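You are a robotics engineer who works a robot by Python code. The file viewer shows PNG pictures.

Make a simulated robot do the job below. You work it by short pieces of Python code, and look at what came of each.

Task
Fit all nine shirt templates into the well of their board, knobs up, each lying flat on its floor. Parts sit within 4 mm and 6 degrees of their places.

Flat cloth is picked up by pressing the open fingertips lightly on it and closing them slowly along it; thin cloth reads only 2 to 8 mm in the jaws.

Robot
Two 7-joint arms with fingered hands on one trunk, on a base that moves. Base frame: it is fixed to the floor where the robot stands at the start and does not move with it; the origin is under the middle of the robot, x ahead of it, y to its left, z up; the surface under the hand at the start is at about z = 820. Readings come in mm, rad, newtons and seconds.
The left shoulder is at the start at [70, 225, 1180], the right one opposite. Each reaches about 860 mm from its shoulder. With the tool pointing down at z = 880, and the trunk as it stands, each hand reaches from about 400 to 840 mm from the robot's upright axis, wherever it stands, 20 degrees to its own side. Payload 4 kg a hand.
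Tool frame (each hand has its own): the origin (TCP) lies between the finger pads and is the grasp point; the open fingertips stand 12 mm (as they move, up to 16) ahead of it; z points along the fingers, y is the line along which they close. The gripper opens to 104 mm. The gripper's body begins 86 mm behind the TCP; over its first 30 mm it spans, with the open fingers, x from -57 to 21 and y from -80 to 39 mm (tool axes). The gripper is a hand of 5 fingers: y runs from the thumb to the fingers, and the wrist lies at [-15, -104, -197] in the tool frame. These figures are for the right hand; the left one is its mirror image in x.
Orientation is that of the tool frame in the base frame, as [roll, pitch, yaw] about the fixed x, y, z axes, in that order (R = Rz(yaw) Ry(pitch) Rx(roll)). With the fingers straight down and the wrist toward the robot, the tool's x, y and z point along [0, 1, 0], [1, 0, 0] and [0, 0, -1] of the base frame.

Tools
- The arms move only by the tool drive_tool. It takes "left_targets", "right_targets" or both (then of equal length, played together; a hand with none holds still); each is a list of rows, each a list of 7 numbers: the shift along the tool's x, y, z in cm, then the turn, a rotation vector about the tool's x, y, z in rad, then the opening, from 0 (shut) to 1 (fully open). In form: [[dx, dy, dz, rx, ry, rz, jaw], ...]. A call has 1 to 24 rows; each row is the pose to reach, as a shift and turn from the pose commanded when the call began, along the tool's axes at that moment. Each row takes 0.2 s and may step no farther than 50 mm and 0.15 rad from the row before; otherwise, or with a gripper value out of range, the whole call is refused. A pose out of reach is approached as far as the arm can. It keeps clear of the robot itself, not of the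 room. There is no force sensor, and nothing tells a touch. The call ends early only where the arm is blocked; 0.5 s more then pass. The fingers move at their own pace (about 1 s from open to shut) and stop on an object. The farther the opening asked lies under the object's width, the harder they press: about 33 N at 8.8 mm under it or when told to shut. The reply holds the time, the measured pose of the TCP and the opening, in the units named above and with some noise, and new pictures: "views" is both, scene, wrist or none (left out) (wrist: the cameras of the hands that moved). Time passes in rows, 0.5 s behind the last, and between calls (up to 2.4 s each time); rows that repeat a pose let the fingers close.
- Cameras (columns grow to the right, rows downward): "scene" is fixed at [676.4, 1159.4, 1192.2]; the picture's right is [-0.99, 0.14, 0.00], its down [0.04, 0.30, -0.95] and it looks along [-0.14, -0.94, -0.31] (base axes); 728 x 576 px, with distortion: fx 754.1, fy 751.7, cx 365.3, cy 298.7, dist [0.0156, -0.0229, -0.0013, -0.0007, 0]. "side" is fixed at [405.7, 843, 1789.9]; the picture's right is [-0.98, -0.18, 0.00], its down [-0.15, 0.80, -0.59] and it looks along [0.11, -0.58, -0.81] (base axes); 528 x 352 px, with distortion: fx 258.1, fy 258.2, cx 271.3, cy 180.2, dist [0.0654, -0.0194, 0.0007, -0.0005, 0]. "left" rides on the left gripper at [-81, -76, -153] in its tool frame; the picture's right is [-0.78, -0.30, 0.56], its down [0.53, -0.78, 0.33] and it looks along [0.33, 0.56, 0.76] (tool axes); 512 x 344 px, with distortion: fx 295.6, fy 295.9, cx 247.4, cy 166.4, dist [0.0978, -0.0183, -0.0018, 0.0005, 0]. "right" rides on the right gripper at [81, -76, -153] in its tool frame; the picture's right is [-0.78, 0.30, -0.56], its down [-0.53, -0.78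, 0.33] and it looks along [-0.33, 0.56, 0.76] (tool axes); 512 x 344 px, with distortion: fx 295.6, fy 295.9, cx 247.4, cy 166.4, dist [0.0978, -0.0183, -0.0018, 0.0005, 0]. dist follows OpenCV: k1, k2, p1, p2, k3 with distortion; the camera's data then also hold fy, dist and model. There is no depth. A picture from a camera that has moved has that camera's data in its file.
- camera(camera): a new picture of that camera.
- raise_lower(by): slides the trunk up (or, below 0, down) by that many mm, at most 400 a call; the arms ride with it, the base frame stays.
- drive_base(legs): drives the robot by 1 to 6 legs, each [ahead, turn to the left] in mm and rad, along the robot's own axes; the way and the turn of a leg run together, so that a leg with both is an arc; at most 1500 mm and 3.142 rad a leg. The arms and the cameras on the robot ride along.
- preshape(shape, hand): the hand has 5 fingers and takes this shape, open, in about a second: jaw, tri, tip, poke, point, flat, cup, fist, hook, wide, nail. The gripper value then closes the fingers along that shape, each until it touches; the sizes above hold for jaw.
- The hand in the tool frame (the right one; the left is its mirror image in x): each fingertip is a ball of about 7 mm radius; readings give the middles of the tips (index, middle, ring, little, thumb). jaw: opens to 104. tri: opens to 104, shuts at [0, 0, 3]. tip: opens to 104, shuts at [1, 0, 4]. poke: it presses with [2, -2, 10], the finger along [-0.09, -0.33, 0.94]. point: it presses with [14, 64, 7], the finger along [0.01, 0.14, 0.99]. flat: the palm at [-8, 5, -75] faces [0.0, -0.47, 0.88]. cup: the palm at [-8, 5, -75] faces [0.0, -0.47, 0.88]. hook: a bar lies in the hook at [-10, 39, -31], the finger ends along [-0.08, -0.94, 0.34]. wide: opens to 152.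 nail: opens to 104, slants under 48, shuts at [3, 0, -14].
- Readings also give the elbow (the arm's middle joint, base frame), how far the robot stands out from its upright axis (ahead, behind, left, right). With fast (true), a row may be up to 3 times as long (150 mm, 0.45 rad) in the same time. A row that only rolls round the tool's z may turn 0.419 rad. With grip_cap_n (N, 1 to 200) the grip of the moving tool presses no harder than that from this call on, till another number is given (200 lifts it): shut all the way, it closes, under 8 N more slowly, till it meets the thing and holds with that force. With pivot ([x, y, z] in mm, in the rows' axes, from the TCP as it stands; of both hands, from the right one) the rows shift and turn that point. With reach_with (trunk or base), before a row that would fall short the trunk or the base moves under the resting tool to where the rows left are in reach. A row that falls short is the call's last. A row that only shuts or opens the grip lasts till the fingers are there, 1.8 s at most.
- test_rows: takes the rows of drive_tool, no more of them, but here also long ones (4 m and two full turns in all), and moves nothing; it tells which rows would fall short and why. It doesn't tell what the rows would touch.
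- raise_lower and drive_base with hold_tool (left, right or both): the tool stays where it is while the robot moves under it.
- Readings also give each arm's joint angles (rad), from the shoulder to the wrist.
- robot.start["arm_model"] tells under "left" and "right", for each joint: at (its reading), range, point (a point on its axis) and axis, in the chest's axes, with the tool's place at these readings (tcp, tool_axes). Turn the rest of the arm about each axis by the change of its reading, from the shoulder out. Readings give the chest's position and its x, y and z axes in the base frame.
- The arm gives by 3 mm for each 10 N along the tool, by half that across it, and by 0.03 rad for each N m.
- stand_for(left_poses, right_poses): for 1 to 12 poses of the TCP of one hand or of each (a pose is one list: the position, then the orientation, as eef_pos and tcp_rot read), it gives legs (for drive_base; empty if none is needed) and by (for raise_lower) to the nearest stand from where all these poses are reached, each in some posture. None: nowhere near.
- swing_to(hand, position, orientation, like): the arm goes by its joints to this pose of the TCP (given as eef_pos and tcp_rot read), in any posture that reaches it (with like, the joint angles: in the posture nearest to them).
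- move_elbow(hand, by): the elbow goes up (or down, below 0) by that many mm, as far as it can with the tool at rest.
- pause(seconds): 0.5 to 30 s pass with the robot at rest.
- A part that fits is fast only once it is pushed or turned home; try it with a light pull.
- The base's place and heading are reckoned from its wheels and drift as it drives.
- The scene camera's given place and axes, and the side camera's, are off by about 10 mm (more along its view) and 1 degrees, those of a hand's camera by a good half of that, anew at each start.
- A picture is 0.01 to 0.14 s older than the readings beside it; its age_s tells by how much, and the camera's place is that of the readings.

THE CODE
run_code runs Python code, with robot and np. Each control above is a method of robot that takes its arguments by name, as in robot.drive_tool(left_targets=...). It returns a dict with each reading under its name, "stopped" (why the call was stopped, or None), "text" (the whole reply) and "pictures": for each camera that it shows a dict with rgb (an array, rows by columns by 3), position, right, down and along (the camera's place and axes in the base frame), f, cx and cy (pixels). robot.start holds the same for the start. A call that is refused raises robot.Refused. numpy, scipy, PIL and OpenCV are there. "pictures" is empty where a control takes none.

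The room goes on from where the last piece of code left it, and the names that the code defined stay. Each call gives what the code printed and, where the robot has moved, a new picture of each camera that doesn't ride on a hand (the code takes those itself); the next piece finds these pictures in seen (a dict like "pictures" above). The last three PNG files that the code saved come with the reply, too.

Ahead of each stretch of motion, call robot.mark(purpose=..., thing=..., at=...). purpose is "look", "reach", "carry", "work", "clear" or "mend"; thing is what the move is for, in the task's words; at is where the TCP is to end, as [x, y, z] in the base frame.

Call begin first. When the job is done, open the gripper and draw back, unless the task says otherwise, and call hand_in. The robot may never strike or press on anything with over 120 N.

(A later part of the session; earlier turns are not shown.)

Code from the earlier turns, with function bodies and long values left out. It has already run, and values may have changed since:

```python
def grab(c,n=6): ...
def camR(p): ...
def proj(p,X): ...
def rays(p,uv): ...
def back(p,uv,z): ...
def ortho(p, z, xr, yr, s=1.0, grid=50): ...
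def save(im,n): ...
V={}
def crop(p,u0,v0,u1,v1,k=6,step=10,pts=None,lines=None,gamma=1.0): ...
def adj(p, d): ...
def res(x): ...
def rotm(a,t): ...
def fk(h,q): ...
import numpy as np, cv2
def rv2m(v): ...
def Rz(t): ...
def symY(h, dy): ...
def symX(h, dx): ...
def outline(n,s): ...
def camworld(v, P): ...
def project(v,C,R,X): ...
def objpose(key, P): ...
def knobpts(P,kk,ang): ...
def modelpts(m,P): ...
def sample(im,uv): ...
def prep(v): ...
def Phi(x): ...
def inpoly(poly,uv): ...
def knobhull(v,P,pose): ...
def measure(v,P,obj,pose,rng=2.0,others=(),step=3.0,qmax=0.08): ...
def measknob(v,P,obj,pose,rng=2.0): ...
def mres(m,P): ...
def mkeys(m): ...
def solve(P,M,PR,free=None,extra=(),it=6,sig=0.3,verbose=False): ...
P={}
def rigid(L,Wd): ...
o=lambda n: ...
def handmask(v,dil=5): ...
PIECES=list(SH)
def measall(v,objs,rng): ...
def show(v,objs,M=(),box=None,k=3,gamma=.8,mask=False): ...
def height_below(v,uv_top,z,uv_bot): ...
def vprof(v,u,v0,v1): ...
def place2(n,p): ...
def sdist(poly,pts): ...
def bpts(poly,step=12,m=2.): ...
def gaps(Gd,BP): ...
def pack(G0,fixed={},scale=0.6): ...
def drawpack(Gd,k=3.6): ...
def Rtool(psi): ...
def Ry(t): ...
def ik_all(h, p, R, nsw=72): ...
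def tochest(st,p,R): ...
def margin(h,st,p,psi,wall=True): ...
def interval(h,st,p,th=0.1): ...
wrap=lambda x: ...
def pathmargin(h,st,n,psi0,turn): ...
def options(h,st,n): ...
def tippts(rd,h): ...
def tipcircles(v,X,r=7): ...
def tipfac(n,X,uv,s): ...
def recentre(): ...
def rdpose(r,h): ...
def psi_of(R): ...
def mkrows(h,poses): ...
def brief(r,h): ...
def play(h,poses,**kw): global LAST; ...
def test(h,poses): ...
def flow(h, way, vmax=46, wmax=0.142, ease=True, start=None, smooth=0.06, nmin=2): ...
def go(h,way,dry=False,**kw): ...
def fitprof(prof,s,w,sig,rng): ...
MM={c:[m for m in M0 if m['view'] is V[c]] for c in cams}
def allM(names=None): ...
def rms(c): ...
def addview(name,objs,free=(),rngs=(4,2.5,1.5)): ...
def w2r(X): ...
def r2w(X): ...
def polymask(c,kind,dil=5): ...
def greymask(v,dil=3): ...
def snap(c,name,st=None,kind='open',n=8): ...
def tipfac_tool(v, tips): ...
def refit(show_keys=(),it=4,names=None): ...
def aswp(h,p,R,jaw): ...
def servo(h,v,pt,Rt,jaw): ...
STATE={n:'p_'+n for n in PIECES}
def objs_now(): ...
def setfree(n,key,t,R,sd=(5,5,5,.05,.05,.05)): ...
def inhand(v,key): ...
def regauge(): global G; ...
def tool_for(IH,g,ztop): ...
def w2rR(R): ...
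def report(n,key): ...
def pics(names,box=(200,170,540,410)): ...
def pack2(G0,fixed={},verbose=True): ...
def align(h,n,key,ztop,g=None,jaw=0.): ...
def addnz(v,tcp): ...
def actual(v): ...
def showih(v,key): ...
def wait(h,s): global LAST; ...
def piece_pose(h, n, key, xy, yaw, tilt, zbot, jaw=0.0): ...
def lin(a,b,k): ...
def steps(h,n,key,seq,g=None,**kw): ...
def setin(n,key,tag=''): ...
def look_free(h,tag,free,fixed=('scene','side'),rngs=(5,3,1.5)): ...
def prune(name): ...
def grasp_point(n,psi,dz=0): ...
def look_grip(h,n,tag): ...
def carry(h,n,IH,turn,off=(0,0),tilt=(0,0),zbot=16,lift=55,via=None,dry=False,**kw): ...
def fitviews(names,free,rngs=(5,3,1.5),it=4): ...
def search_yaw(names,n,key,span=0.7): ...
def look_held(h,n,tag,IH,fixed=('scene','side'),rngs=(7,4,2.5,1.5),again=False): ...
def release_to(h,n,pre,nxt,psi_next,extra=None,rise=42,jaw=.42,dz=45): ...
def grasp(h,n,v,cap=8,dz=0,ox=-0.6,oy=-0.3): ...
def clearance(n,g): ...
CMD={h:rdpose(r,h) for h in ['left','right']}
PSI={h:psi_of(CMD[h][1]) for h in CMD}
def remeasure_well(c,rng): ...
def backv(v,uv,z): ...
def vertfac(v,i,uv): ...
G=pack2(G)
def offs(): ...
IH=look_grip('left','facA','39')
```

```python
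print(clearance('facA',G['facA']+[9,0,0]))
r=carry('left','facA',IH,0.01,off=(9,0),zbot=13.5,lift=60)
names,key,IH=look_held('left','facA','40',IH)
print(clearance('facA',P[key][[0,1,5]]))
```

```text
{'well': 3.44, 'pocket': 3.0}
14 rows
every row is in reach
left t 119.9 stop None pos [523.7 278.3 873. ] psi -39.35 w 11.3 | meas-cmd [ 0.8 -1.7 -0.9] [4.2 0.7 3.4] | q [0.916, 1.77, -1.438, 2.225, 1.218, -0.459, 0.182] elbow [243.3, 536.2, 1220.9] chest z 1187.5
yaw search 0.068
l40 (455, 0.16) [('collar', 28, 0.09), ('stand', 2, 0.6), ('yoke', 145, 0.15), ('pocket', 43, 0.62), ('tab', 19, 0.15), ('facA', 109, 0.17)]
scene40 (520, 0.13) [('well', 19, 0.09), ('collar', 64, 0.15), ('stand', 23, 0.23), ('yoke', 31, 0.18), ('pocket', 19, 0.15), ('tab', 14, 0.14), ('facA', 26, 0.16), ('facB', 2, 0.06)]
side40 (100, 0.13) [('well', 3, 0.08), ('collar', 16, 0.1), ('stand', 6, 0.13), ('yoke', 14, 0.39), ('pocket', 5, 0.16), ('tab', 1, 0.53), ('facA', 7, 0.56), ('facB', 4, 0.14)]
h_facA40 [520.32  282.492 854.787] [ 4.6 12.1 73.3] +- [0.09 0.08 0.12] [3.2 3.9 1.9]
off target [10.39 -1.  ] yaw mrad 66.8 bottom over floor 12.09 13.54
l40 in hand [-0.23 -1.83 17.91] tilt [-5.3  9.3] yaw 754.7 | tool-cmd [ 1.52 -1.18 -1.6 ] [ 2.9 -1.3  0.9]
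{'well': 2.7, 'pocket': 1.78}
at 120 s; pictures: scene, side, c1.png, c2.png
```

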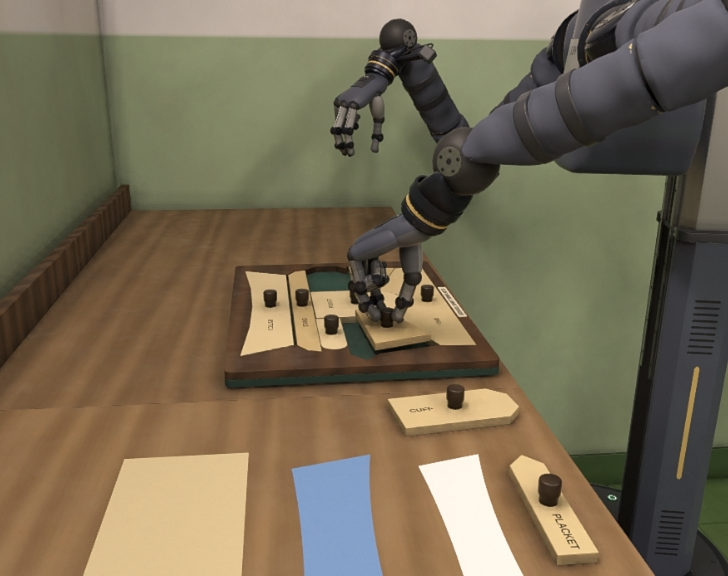

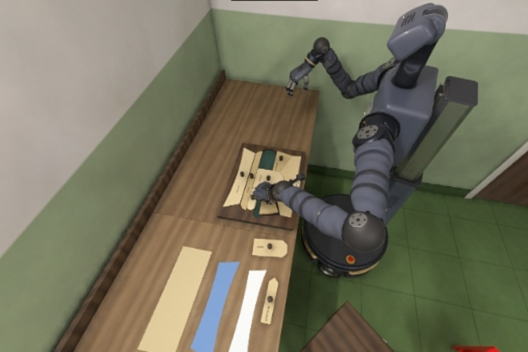

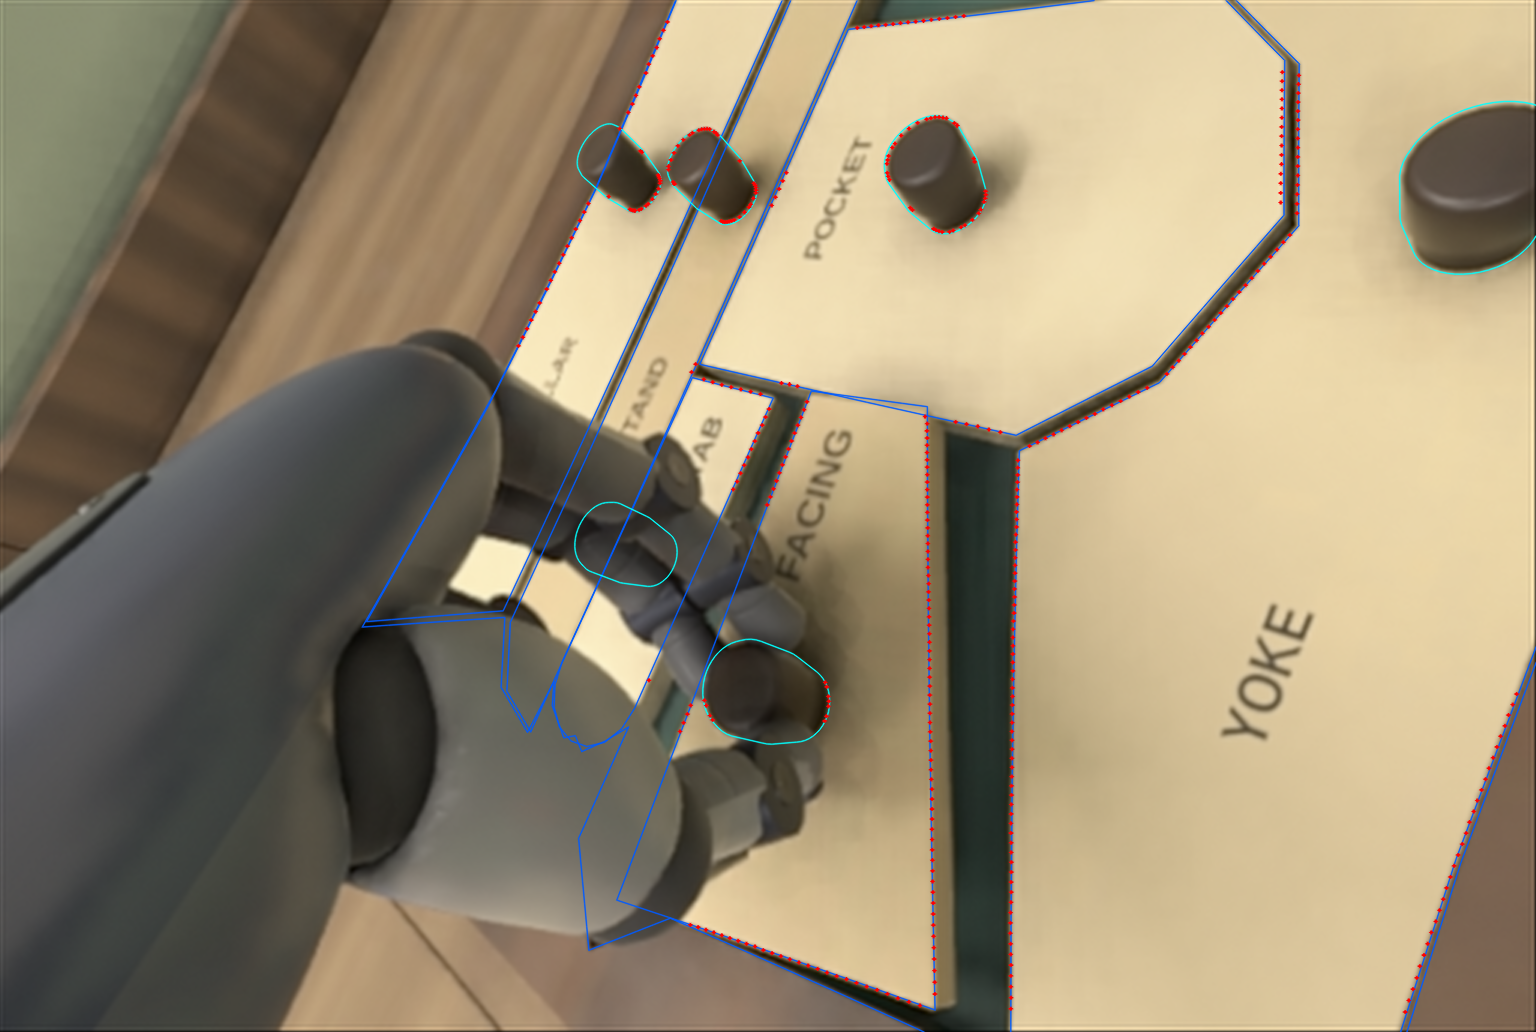

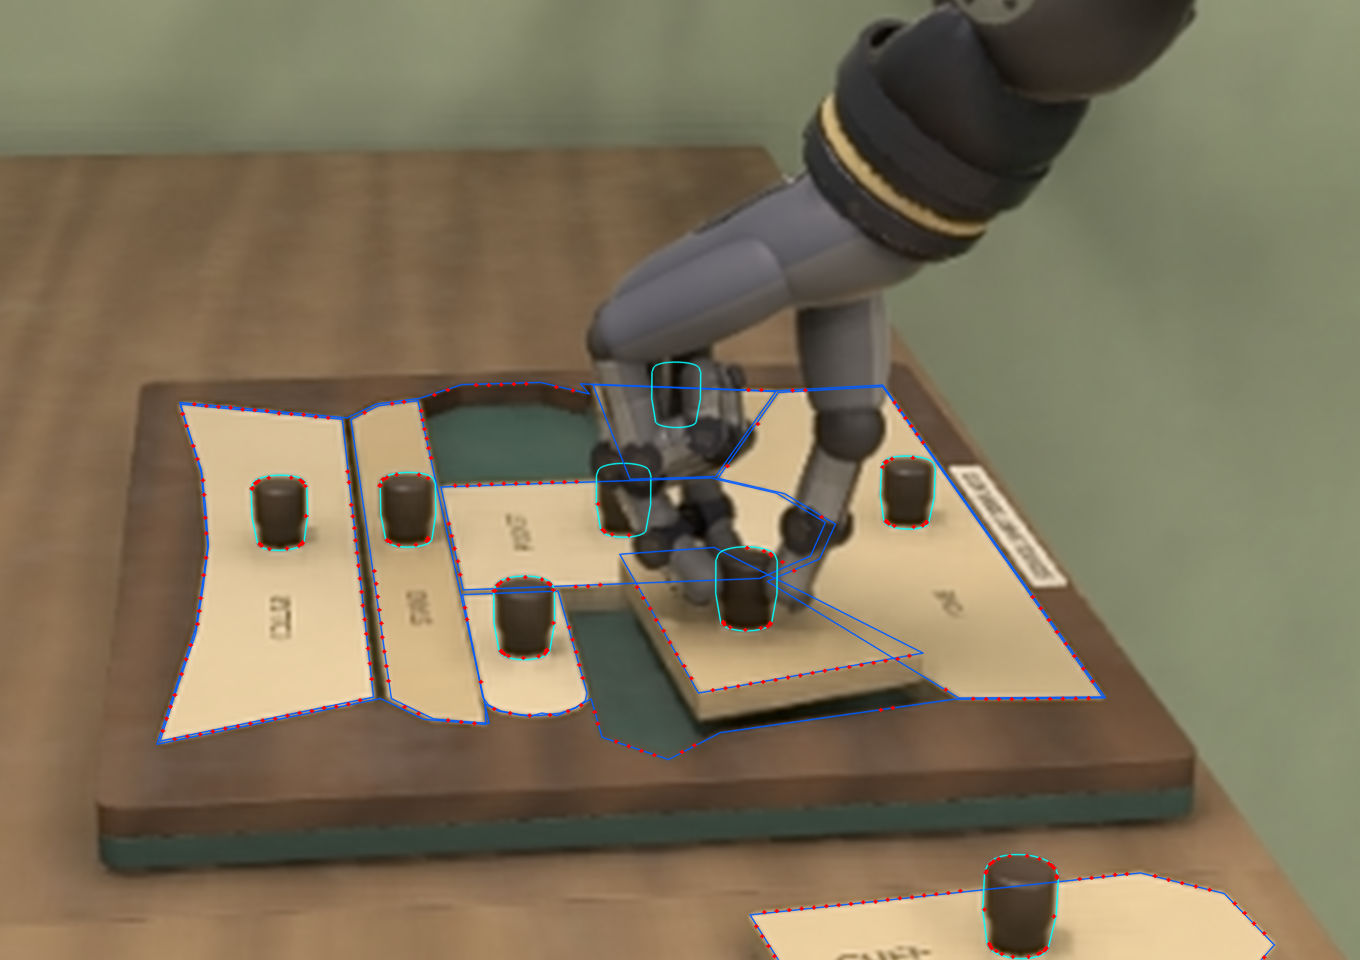

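```python
steps('left','facA','h_facA40',[((10,0.2),(0,0),10.5,2),((9,0.2),(0,0),2.0,3),((-1.8,-0.1),(0,0),0.8,3),((-2.2,-0.2),(0,0),-0.2,1)])
names,key,IH=look_held('left','facA','41',IH)
print(clearance('facA',P[key][[0,1,5]]))
```

```text
every row is in reach
left t 122.2 stop None pos [511.  281.  860.1] psi -43.31 w 11.3 | meas-cmd [ 0.9 -0.  -0.9] [2.1 1.2 1.2] | q [0.873, 1.784, -1.464, 2.218, 1.281, -0.375, 0.038] elbow [240.6, 533.0, 1221.0] chest z 1187.5
yaw search 0.056
l41 (412, 0.22) [('collar', 25, 0.12), ('stand', 1, 0.41), ('yoke', 128, 0.13), ('pocket', 43, 0.26), ('tab', 14, 0.13), ('facA', 55, 0.17)]
scene41 (524, 0.14) [('well', 18, 0.07), ('collar', 64, 0.15), ('stand', 23, 0.23), ('yoke', 23, 0.13), ('pocket', 25, 0.14), ('tab', 13, 0.14), ('facA', 27, 0.29), ('facB', 7, 0.11)]
side41 (101, 0.12) [('well', 4, 0.07), ('collar', 16, 0.1), ('stand', 6, 0.12), ('yoke', 14, 0.39), ('pocket', 5, 0.17), ('tab', 1, 0.51), ('facA', 7, 0.09), ('facB', 4, 0.15)]
h_facA41 [508.132 284.134 842.047] [8.1 3.  1. ] +- [0.1  0.11 0.12] [2.3 4.7 2.1]
off target [-1.8   0.64] yaw mrad -5.5 bottom over floor -0.61 0.49
l41 in hand [ 0.25 -1.35 18.76] tilt [ 2.  15.3] yaw 751.5 | tool-cmd [ 1.25 -0.45 -0.49] [ 1.5  2.2 -1.4]
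{'well': 0.14, 'yoke': 0.9, 'pocket': 3.6}
at 122 s; pictures: scene, side, c1.png, c2.png
```

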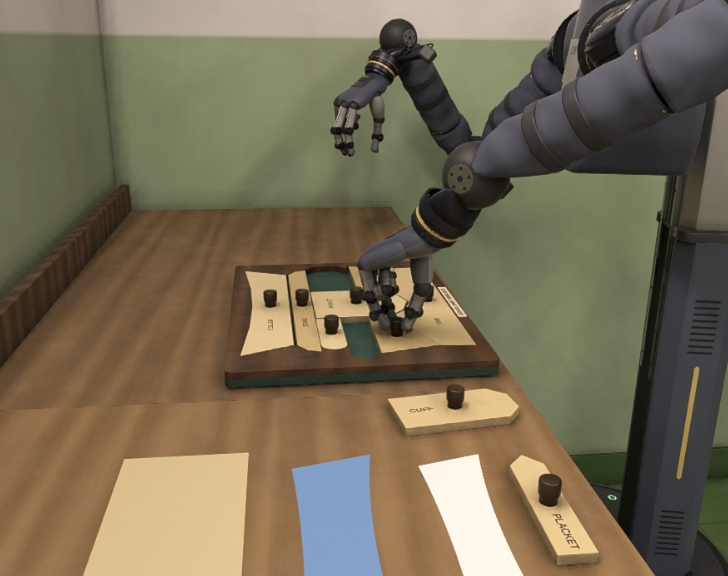

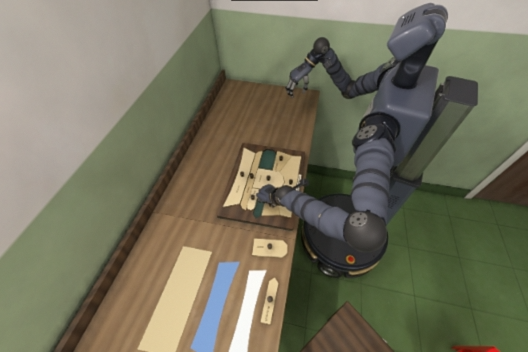

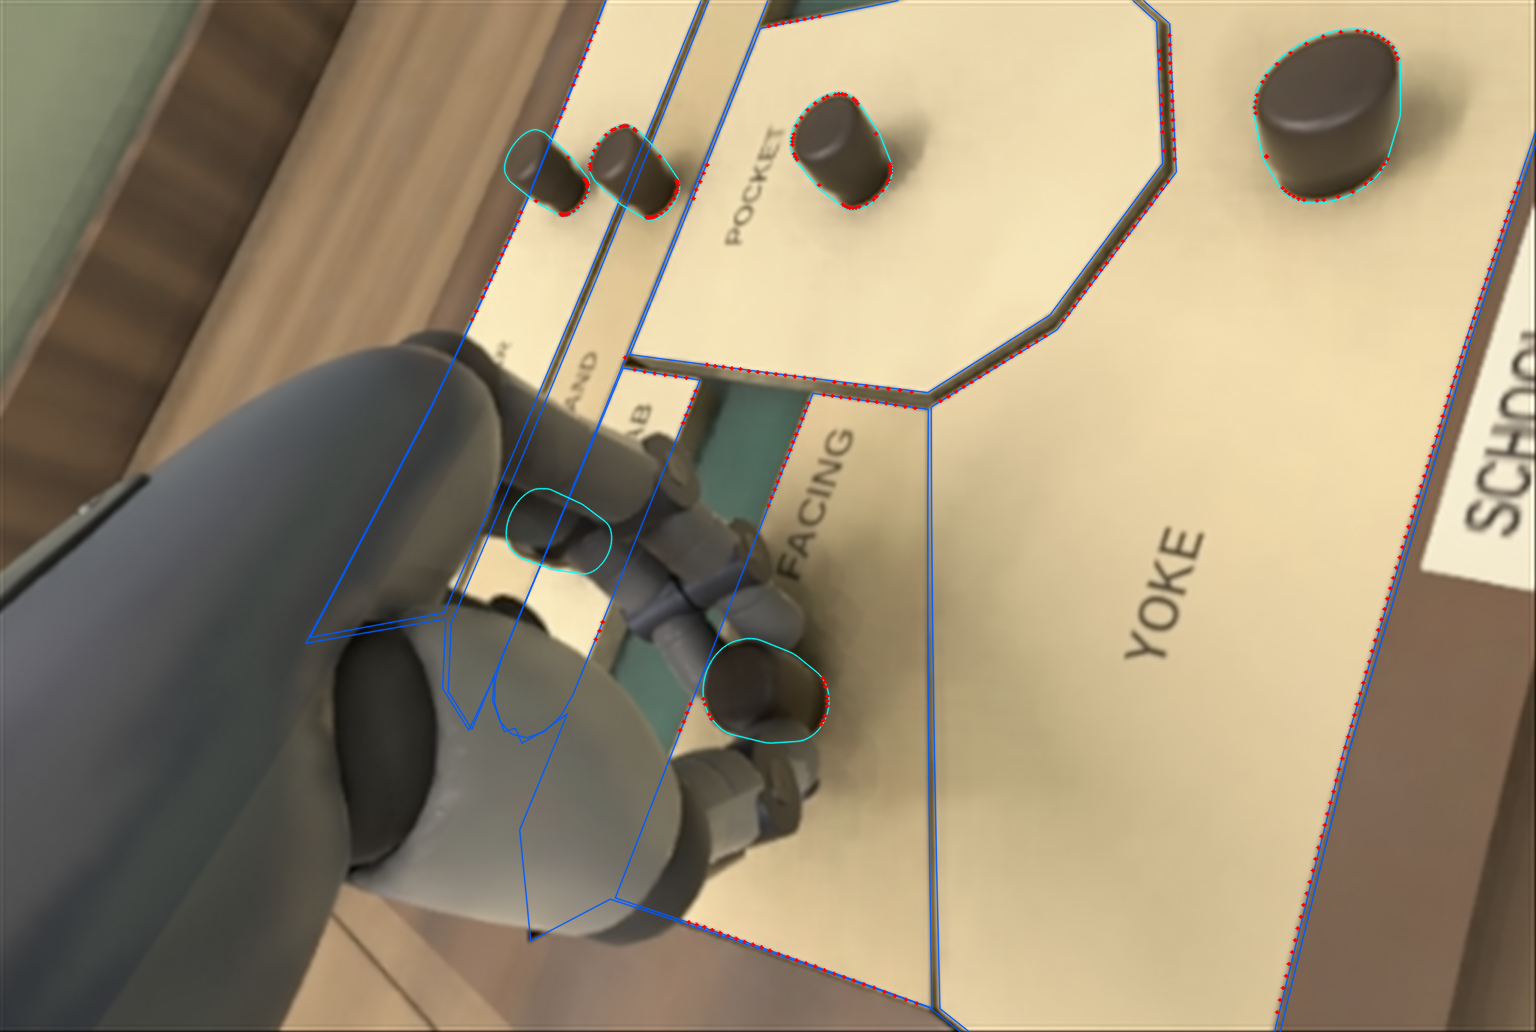

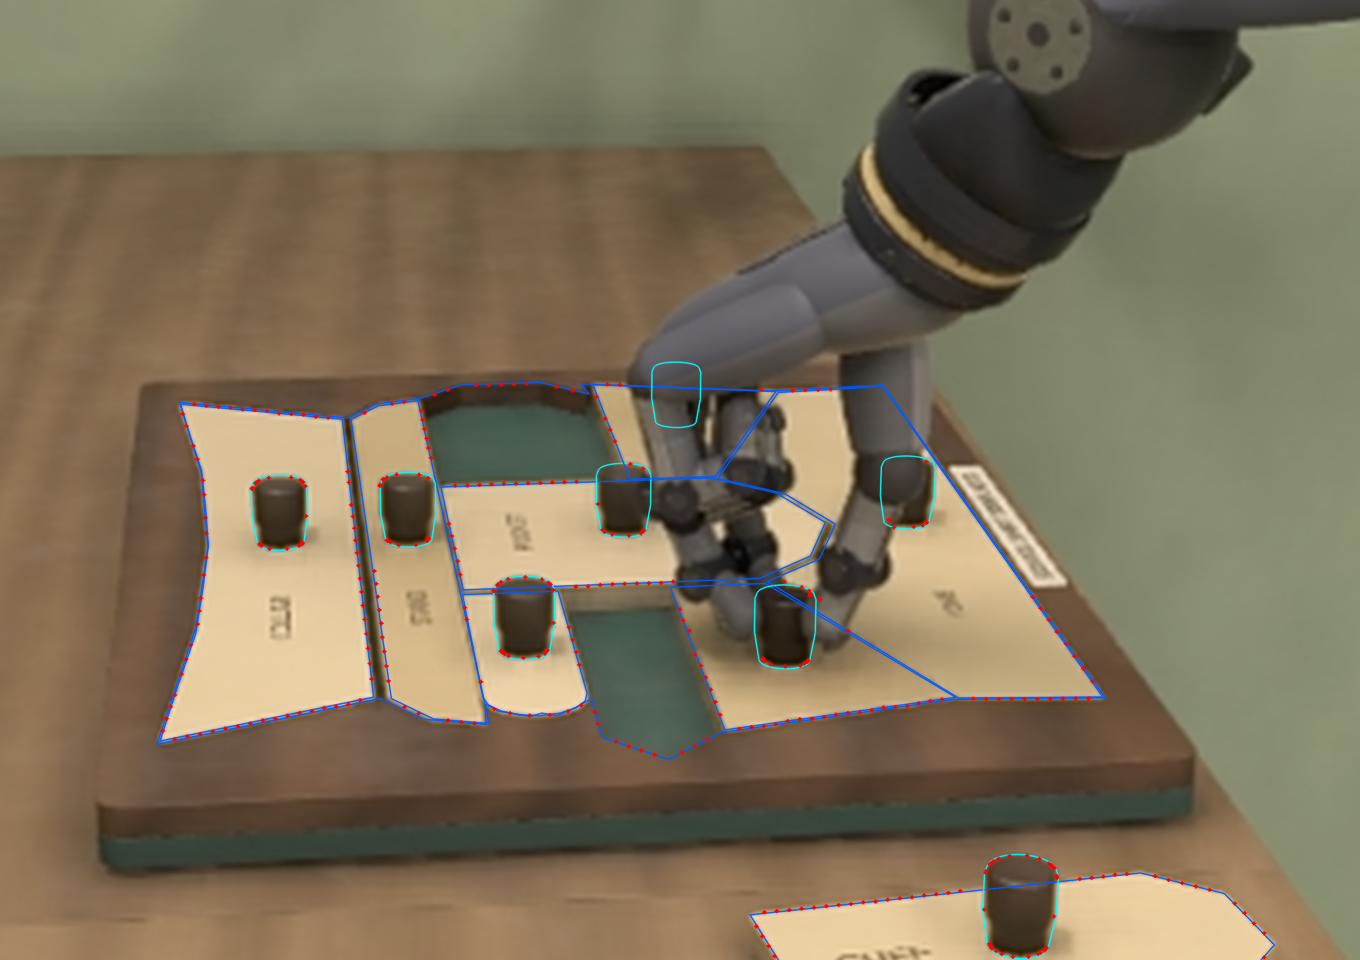

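```python
for c in('l41','scene41','side41'): MM.pop(c,None)
g=grasp_point('placket',np.radians(80)); print(g)
# dry test of the whole way: reach, then the carry with its half turn
h='left'; p0=CMD[h][0]
way=[(p0+[0,0,40],PSI[h],.4),(g+[0,0,45],np.radians(80),.4),(g,np.radians(80),.4),(g+[0,0,55],np.radians(78),.4),(np.r_[w2r(np.r_[G['placket'][:2],0])[:2],915],np.radians(-98),.4),(np.r_[w2r(np.r_[G['placket'][:2],0])[:2],860],np.radians(-101),.4)]
go(h,way,dry=True)
```

```text
[446.766 639.278 848.008]
41 rows
every row is in reach
at 122 s; pictures: scene, side
```

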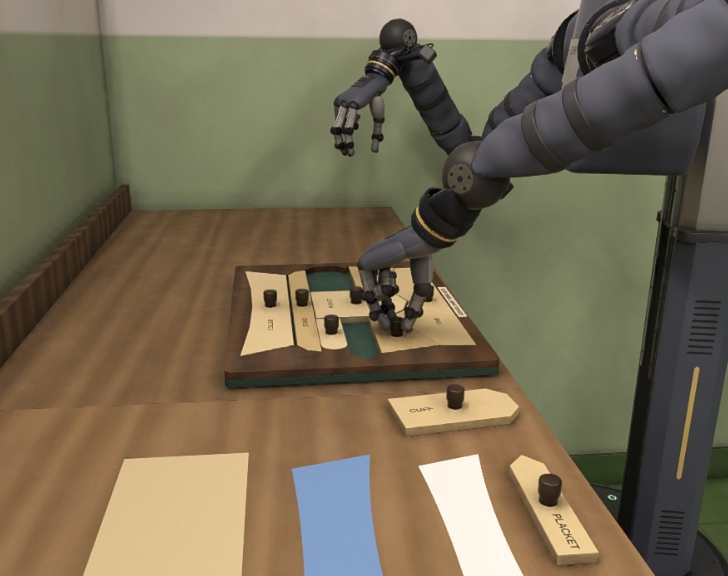

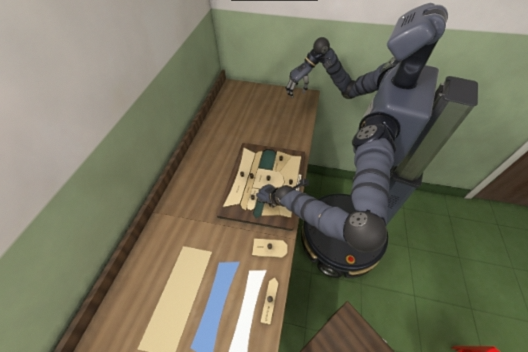

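```python
r=release_to('left','facA',[], 'placket', np.radians(83))
setin('facA','h_facA41')
names=look_free('left','42',['p_facA_in','p_placket'])
pics(names); offs()
```

```text
left t 123.7 stop None pos [511. 281. 860.] psi -43.3 w 30.0 | meas-cmd [ 0.9 -0.  -1. ] [0.6 2.6 1.2] | q [0.873, 1.782, -1.464, 2.218, 1.283, -0.375, 0.037] elbow [240.4, 534.9, 1220.6] chest z 1187.5
18 rows
every row is in reach
left t 127.7 stop None pos [446.7 639.1 893.3] psi 83.09 w 41.7 | meas-cmd [-0.1 -0.2  0.3] [-1.7 -0.8  1.6] | q [1.396, 2.08, -1.801, 1.88, 0.845, -1.222, 1.761] elbow [130.9, 531.4, 1209.2] chest z 1188.8
l42 (132, 0.09) [('placket', 100, 0.08)]
scene42 (579, 0.13) [('well', 18, 0.09), ('collar', 64, 0.14), ('stand', 23, 0.22), ('yoke', 32, 0.1), ('pocket', 28, 0.15), ('tab', 15, 0.16), ('facA', 29, 0.09), ('facB', 11, 0.07)]
side42 (89, 0.14) [('well', 4, 0.09), ('collar', 16, 0.11), ('stand', 6, 0.11), ('yoke', 20, 0.35), ('pocket', 10, 0.21), ('tab', 2, 0.35), ('facA', 11, 0.11), ('facB', 4, 0.14)]
p_facA_in [507.683 283.969  -0.002] [] +- [0.14 0.3  0.01] []
p_placket [441.371 641.227   3.11 ] [] +- [0.06 0.11 0.  ] []
collar [ 1.23 -0.04] 0.9
stand [-1.02  1.32] 7.2
yoke [-0.97  0.73] -0.6
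pocket [-0.16 -1.1 ] 3.1
tab [0.01 1.56] -0.5
facA [-2.25  0.48] -8.5
facB [-2.38 -0.63] -1.3
at 128 s; pictures: scene, side, c1.png, c2.png
```

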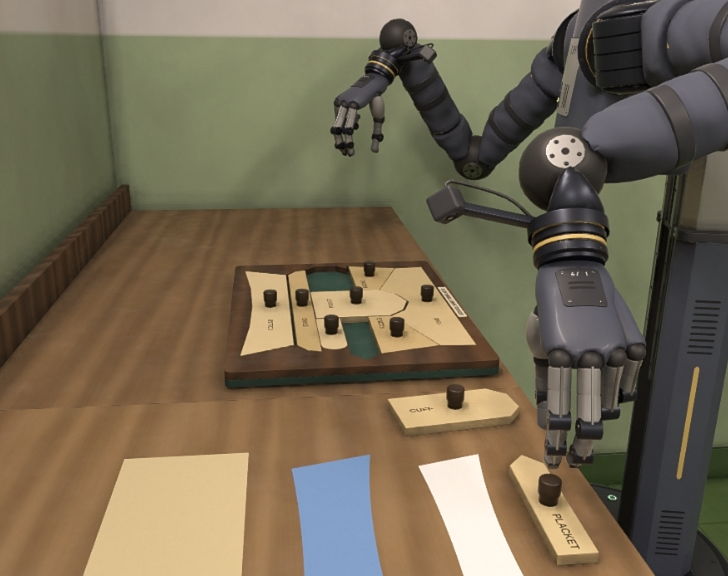

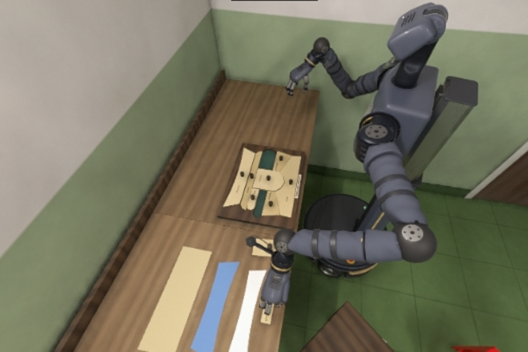

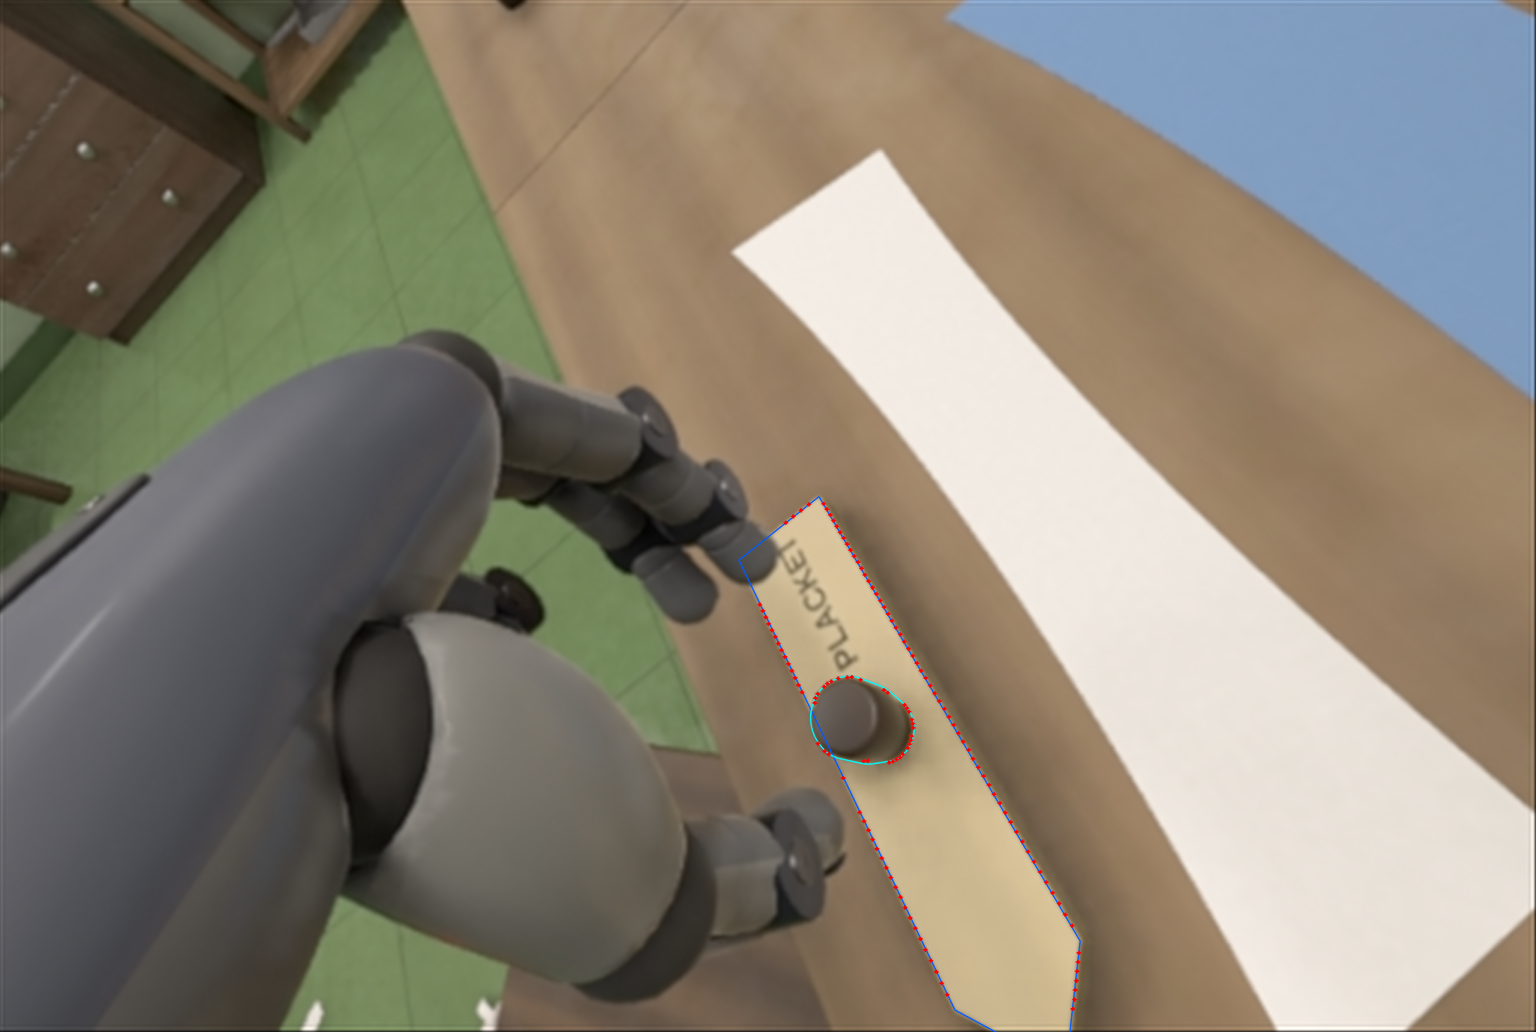

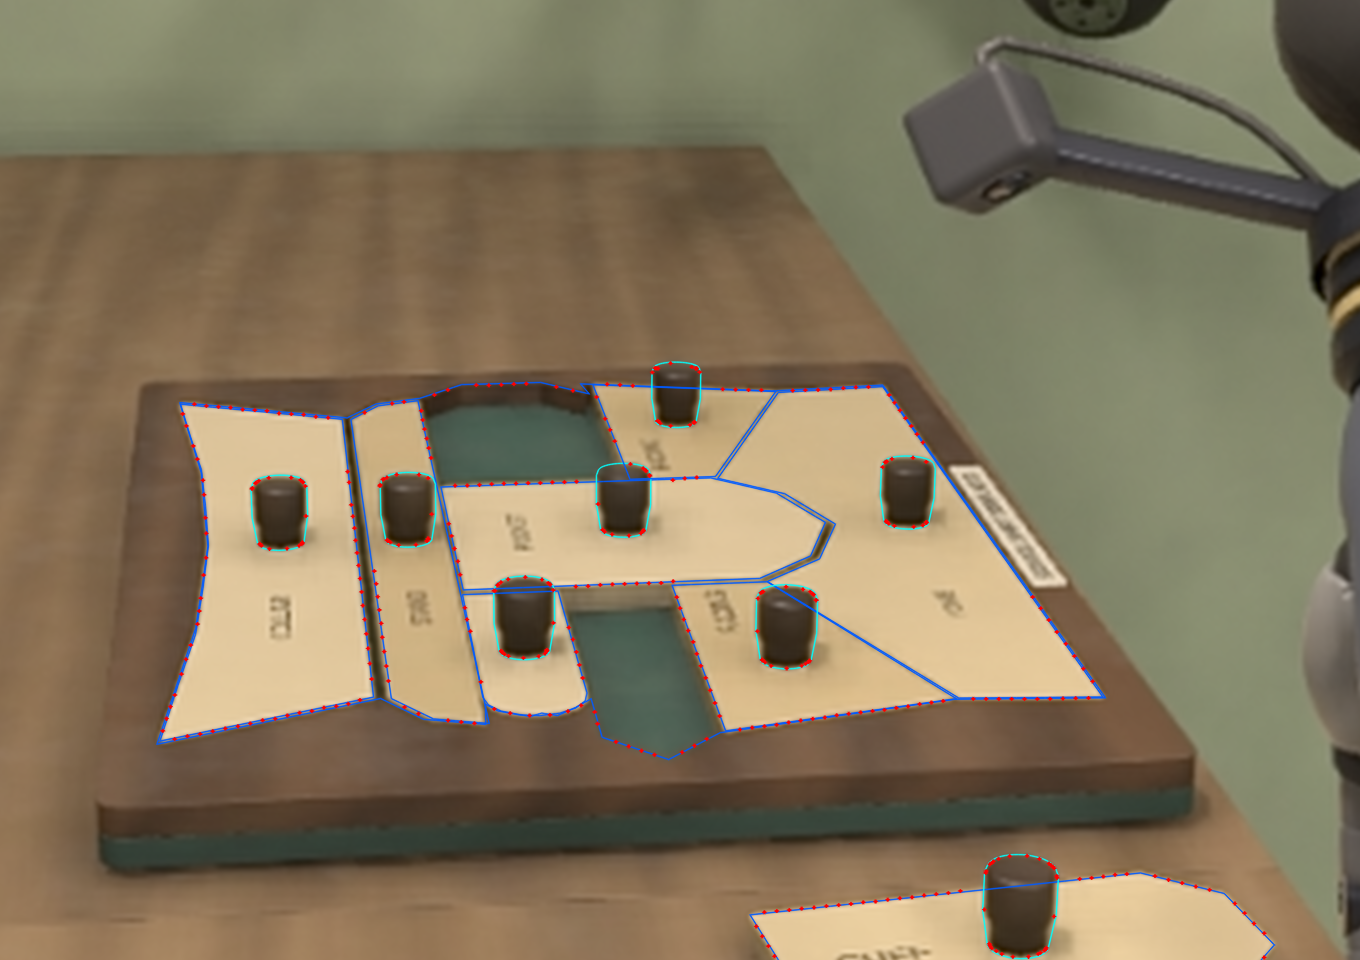

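```python
prune('scene42'); prune('side42')
for c in ('scene40','side40'): MM.pop(c,None)
sd=refit(['p_placket','s_placket','p_facA_in','p_tab_in','p_pocket_in'],it=3)
G=pack2(G,verbose=False); offs()
for o in [(0,0),(-0.5,-0.5),(-0.6,-1.0),(-1,-1.2)]: print(o,clearance('placket',G['placket']+[*o,0]))
r=grasp('left','placket',V['l42'],cap=8,ox=0.,oy=-0.5)
IH=look_grip('left','placket','43')
```

```text
p_placket [441.395 641.172   3.11 ] +- [0.79 0.73 0.  ]
s_placket [-68.15   15.992  58.604  75.861   0.046] +- [0.18 0.05 0.33 0.44 0.09]
p_facA_in [507.781 284.037  -0.001] +- [0.49 0.68 0.02]
p_tab_in [589.032 266.947  -0.003] +- [0.47 0.61 0.  ]
p_pocket_in [543.495 154.389   0.001] +- [0.4  0.59 0.  ]
collar [ 1.21 -0.05] 0.9
stand [-0.92  1.15] 6.8
yoke [-1.    0.76] -0.4
pocket [-0.06 -1.15] 2.9
tab [-0.02  1.48] -0.0
facA [-2.27  0.48] -8.3
facB [-2.37 -0.6 ] -0.8
(0, 0) {'well': 1.1, 'pocket': 2.99, 'tab': 1.89, 'facA': 3.73}
(-0.5, -0.5) {'well': 1.1, 'pocket': 2.49, 'tab': 2.39, 'facA': 3.23}
(-0.6, -1.0) {'well': 1.38, 'pocket': 1.99, 'tab': 2.49, 'facA': 3.13}
(-1, -1.2) {'well': 1.24, 'pocket': 1.79, 'tab': 2.89, 'facA': 2.74}
shift [ -0.6  -0.1 -45.2]
every row is in reach
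left t 130.4 stop None pos [445.2 639.2 848.6] psi 82.98 w 14.7 | meas-cmd [-0.9  0.1  0.7] [-3.4  1.3 -0.4] | q [1.395, 2.023, -1.932, 1.834, 0.782, -1.129, 1.866] elbow [149.3, 533.9, 1200.8] chest z 1185.4
[[-8.0, 13.6, 4.0], [8.5, 12.9, 2.7], [24.4, -7.4, -58.5], [36.3, -8.1, -65.1], [-0.1, -13.0, 3.5]]
l43 (104, 0.11) [('placket', 87, 0.14)]
h_placket43 [442.366 640.853 830.146] [ -12.3    0.  3112.2] +- [0.91 0.9  0.89] [6.9 8.5 3.5]
moved [ 0.97  -0.319] z 0.23708367798248453 yaw 0.001788813873652817
l43 in hand [-0.7   0.84 16.82] tilt [-3.6 11.3] yaw 1656.0 | tool-cmd [ 0.36 -1.27 -1.23] [-2.5  2.6  0.5]
at 130 s; pictures: scene, side, c1.png
```

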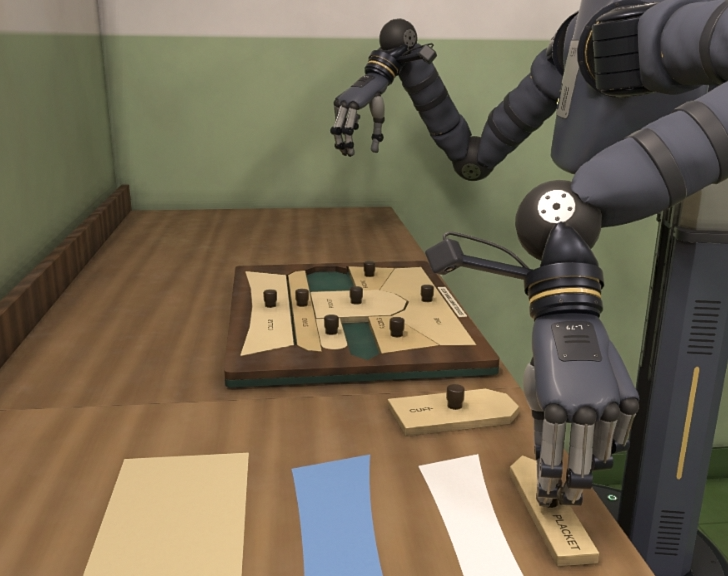

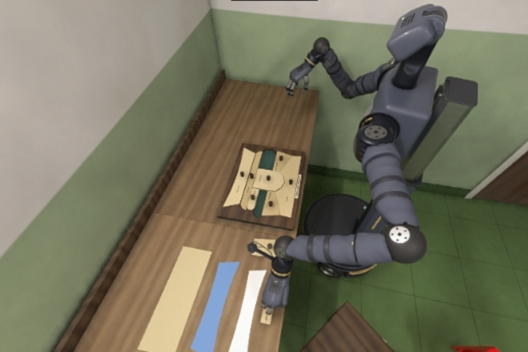

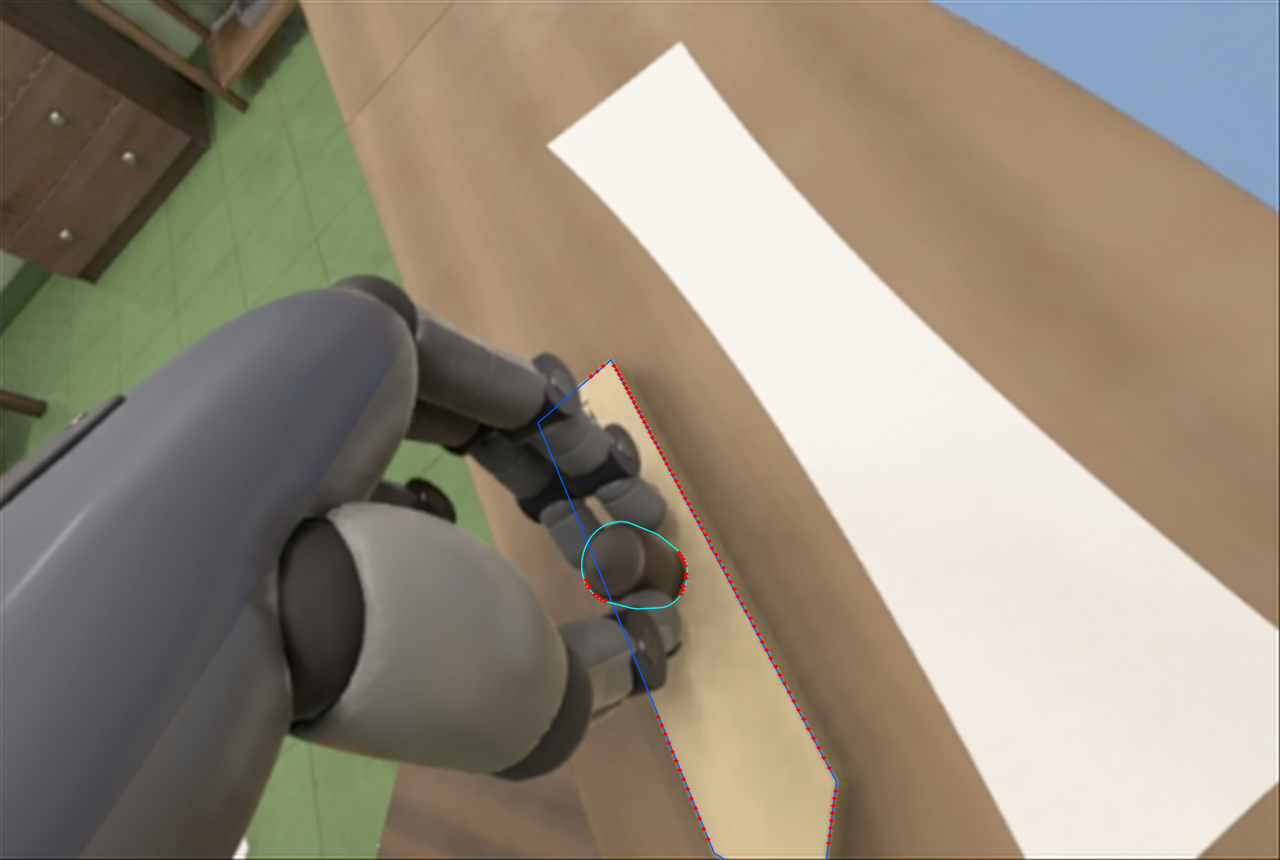

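```python
r=carry('left','placket',IH,np.radians(-178),off=(-0.5,-1.2),zbot=13.5,lift=60)
names,key,IH=look_held('left','placket','44',IH)
print(clearance('placket',P[key][[0,1,5]]))
```

```text
27 rows
every row is in reach
left t 136.6 stop None pos [558.3 276.5 871.7] psi -95.22 w 11.7 | meas-cmd [ 0.7 -0.9 -0.1] [3.5 0.1 2.9] | q [1.216, 1.491, -1.553, 1.758, 2.164, -1.044, -1.421] elbow [319.3, 515.4, 1170.1] chest z 1182.1
yaw search 0.008
l44 (512, 0.19) [('well', 15, 0.16), ('collar', 28, 0.14), ('stand', 42, 0.39), ('yoke', 90, 0.23), ('pocket', 30, 0.33), ('placket', 74, 0.22), ('tab', 9, 0.42), ('facA', 114, 0.22), ('facB', 21, 0.13)]
scene44 (398, 0.14) [('well', 2, 0.08), ('collar', 64, 0.15), ('stand', 22, 0.27), ('yoke', 32, 0.06), ('pocket', 21, 0.23), ('placket', 14, 0.53), ('tab', 9, 0.15), ('facA', 18, 0.09), ('facB', 4, 0.06)]
side44 (70, 0.15) [('well', 2, 0.07), ('collar', 14, 0.1), ('stand', 6, 0.1), ('yoke', 14, 0.48), ('pocket', 6, 0.15), ('placket', 1, 0.12), ('facB', 4, 0.14)]
h_placket44 [554.512 278.693 852.838] [ -8.1 -70.2  -9.1] +- [0.11 0.14 0.27] [5.7 9.3 2.3]
off target [-0.57 -1.95] yaw mrad -7.5 bottom over floor 9.36 12.54
l44 in hand [-0.68  0.43 17.75] tilt [67.2  7. ] yaw 1645.7 | tool-cmd [-0.14 -1.17 -1.65] [ 2.1 -0.1  2.4]
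{'well': 1.57, 'pocket': 0.92, 'tab': 2.43, 'facA': 3.61}
at 137 s; pictures: scene, side, c1.png, c2.png
```

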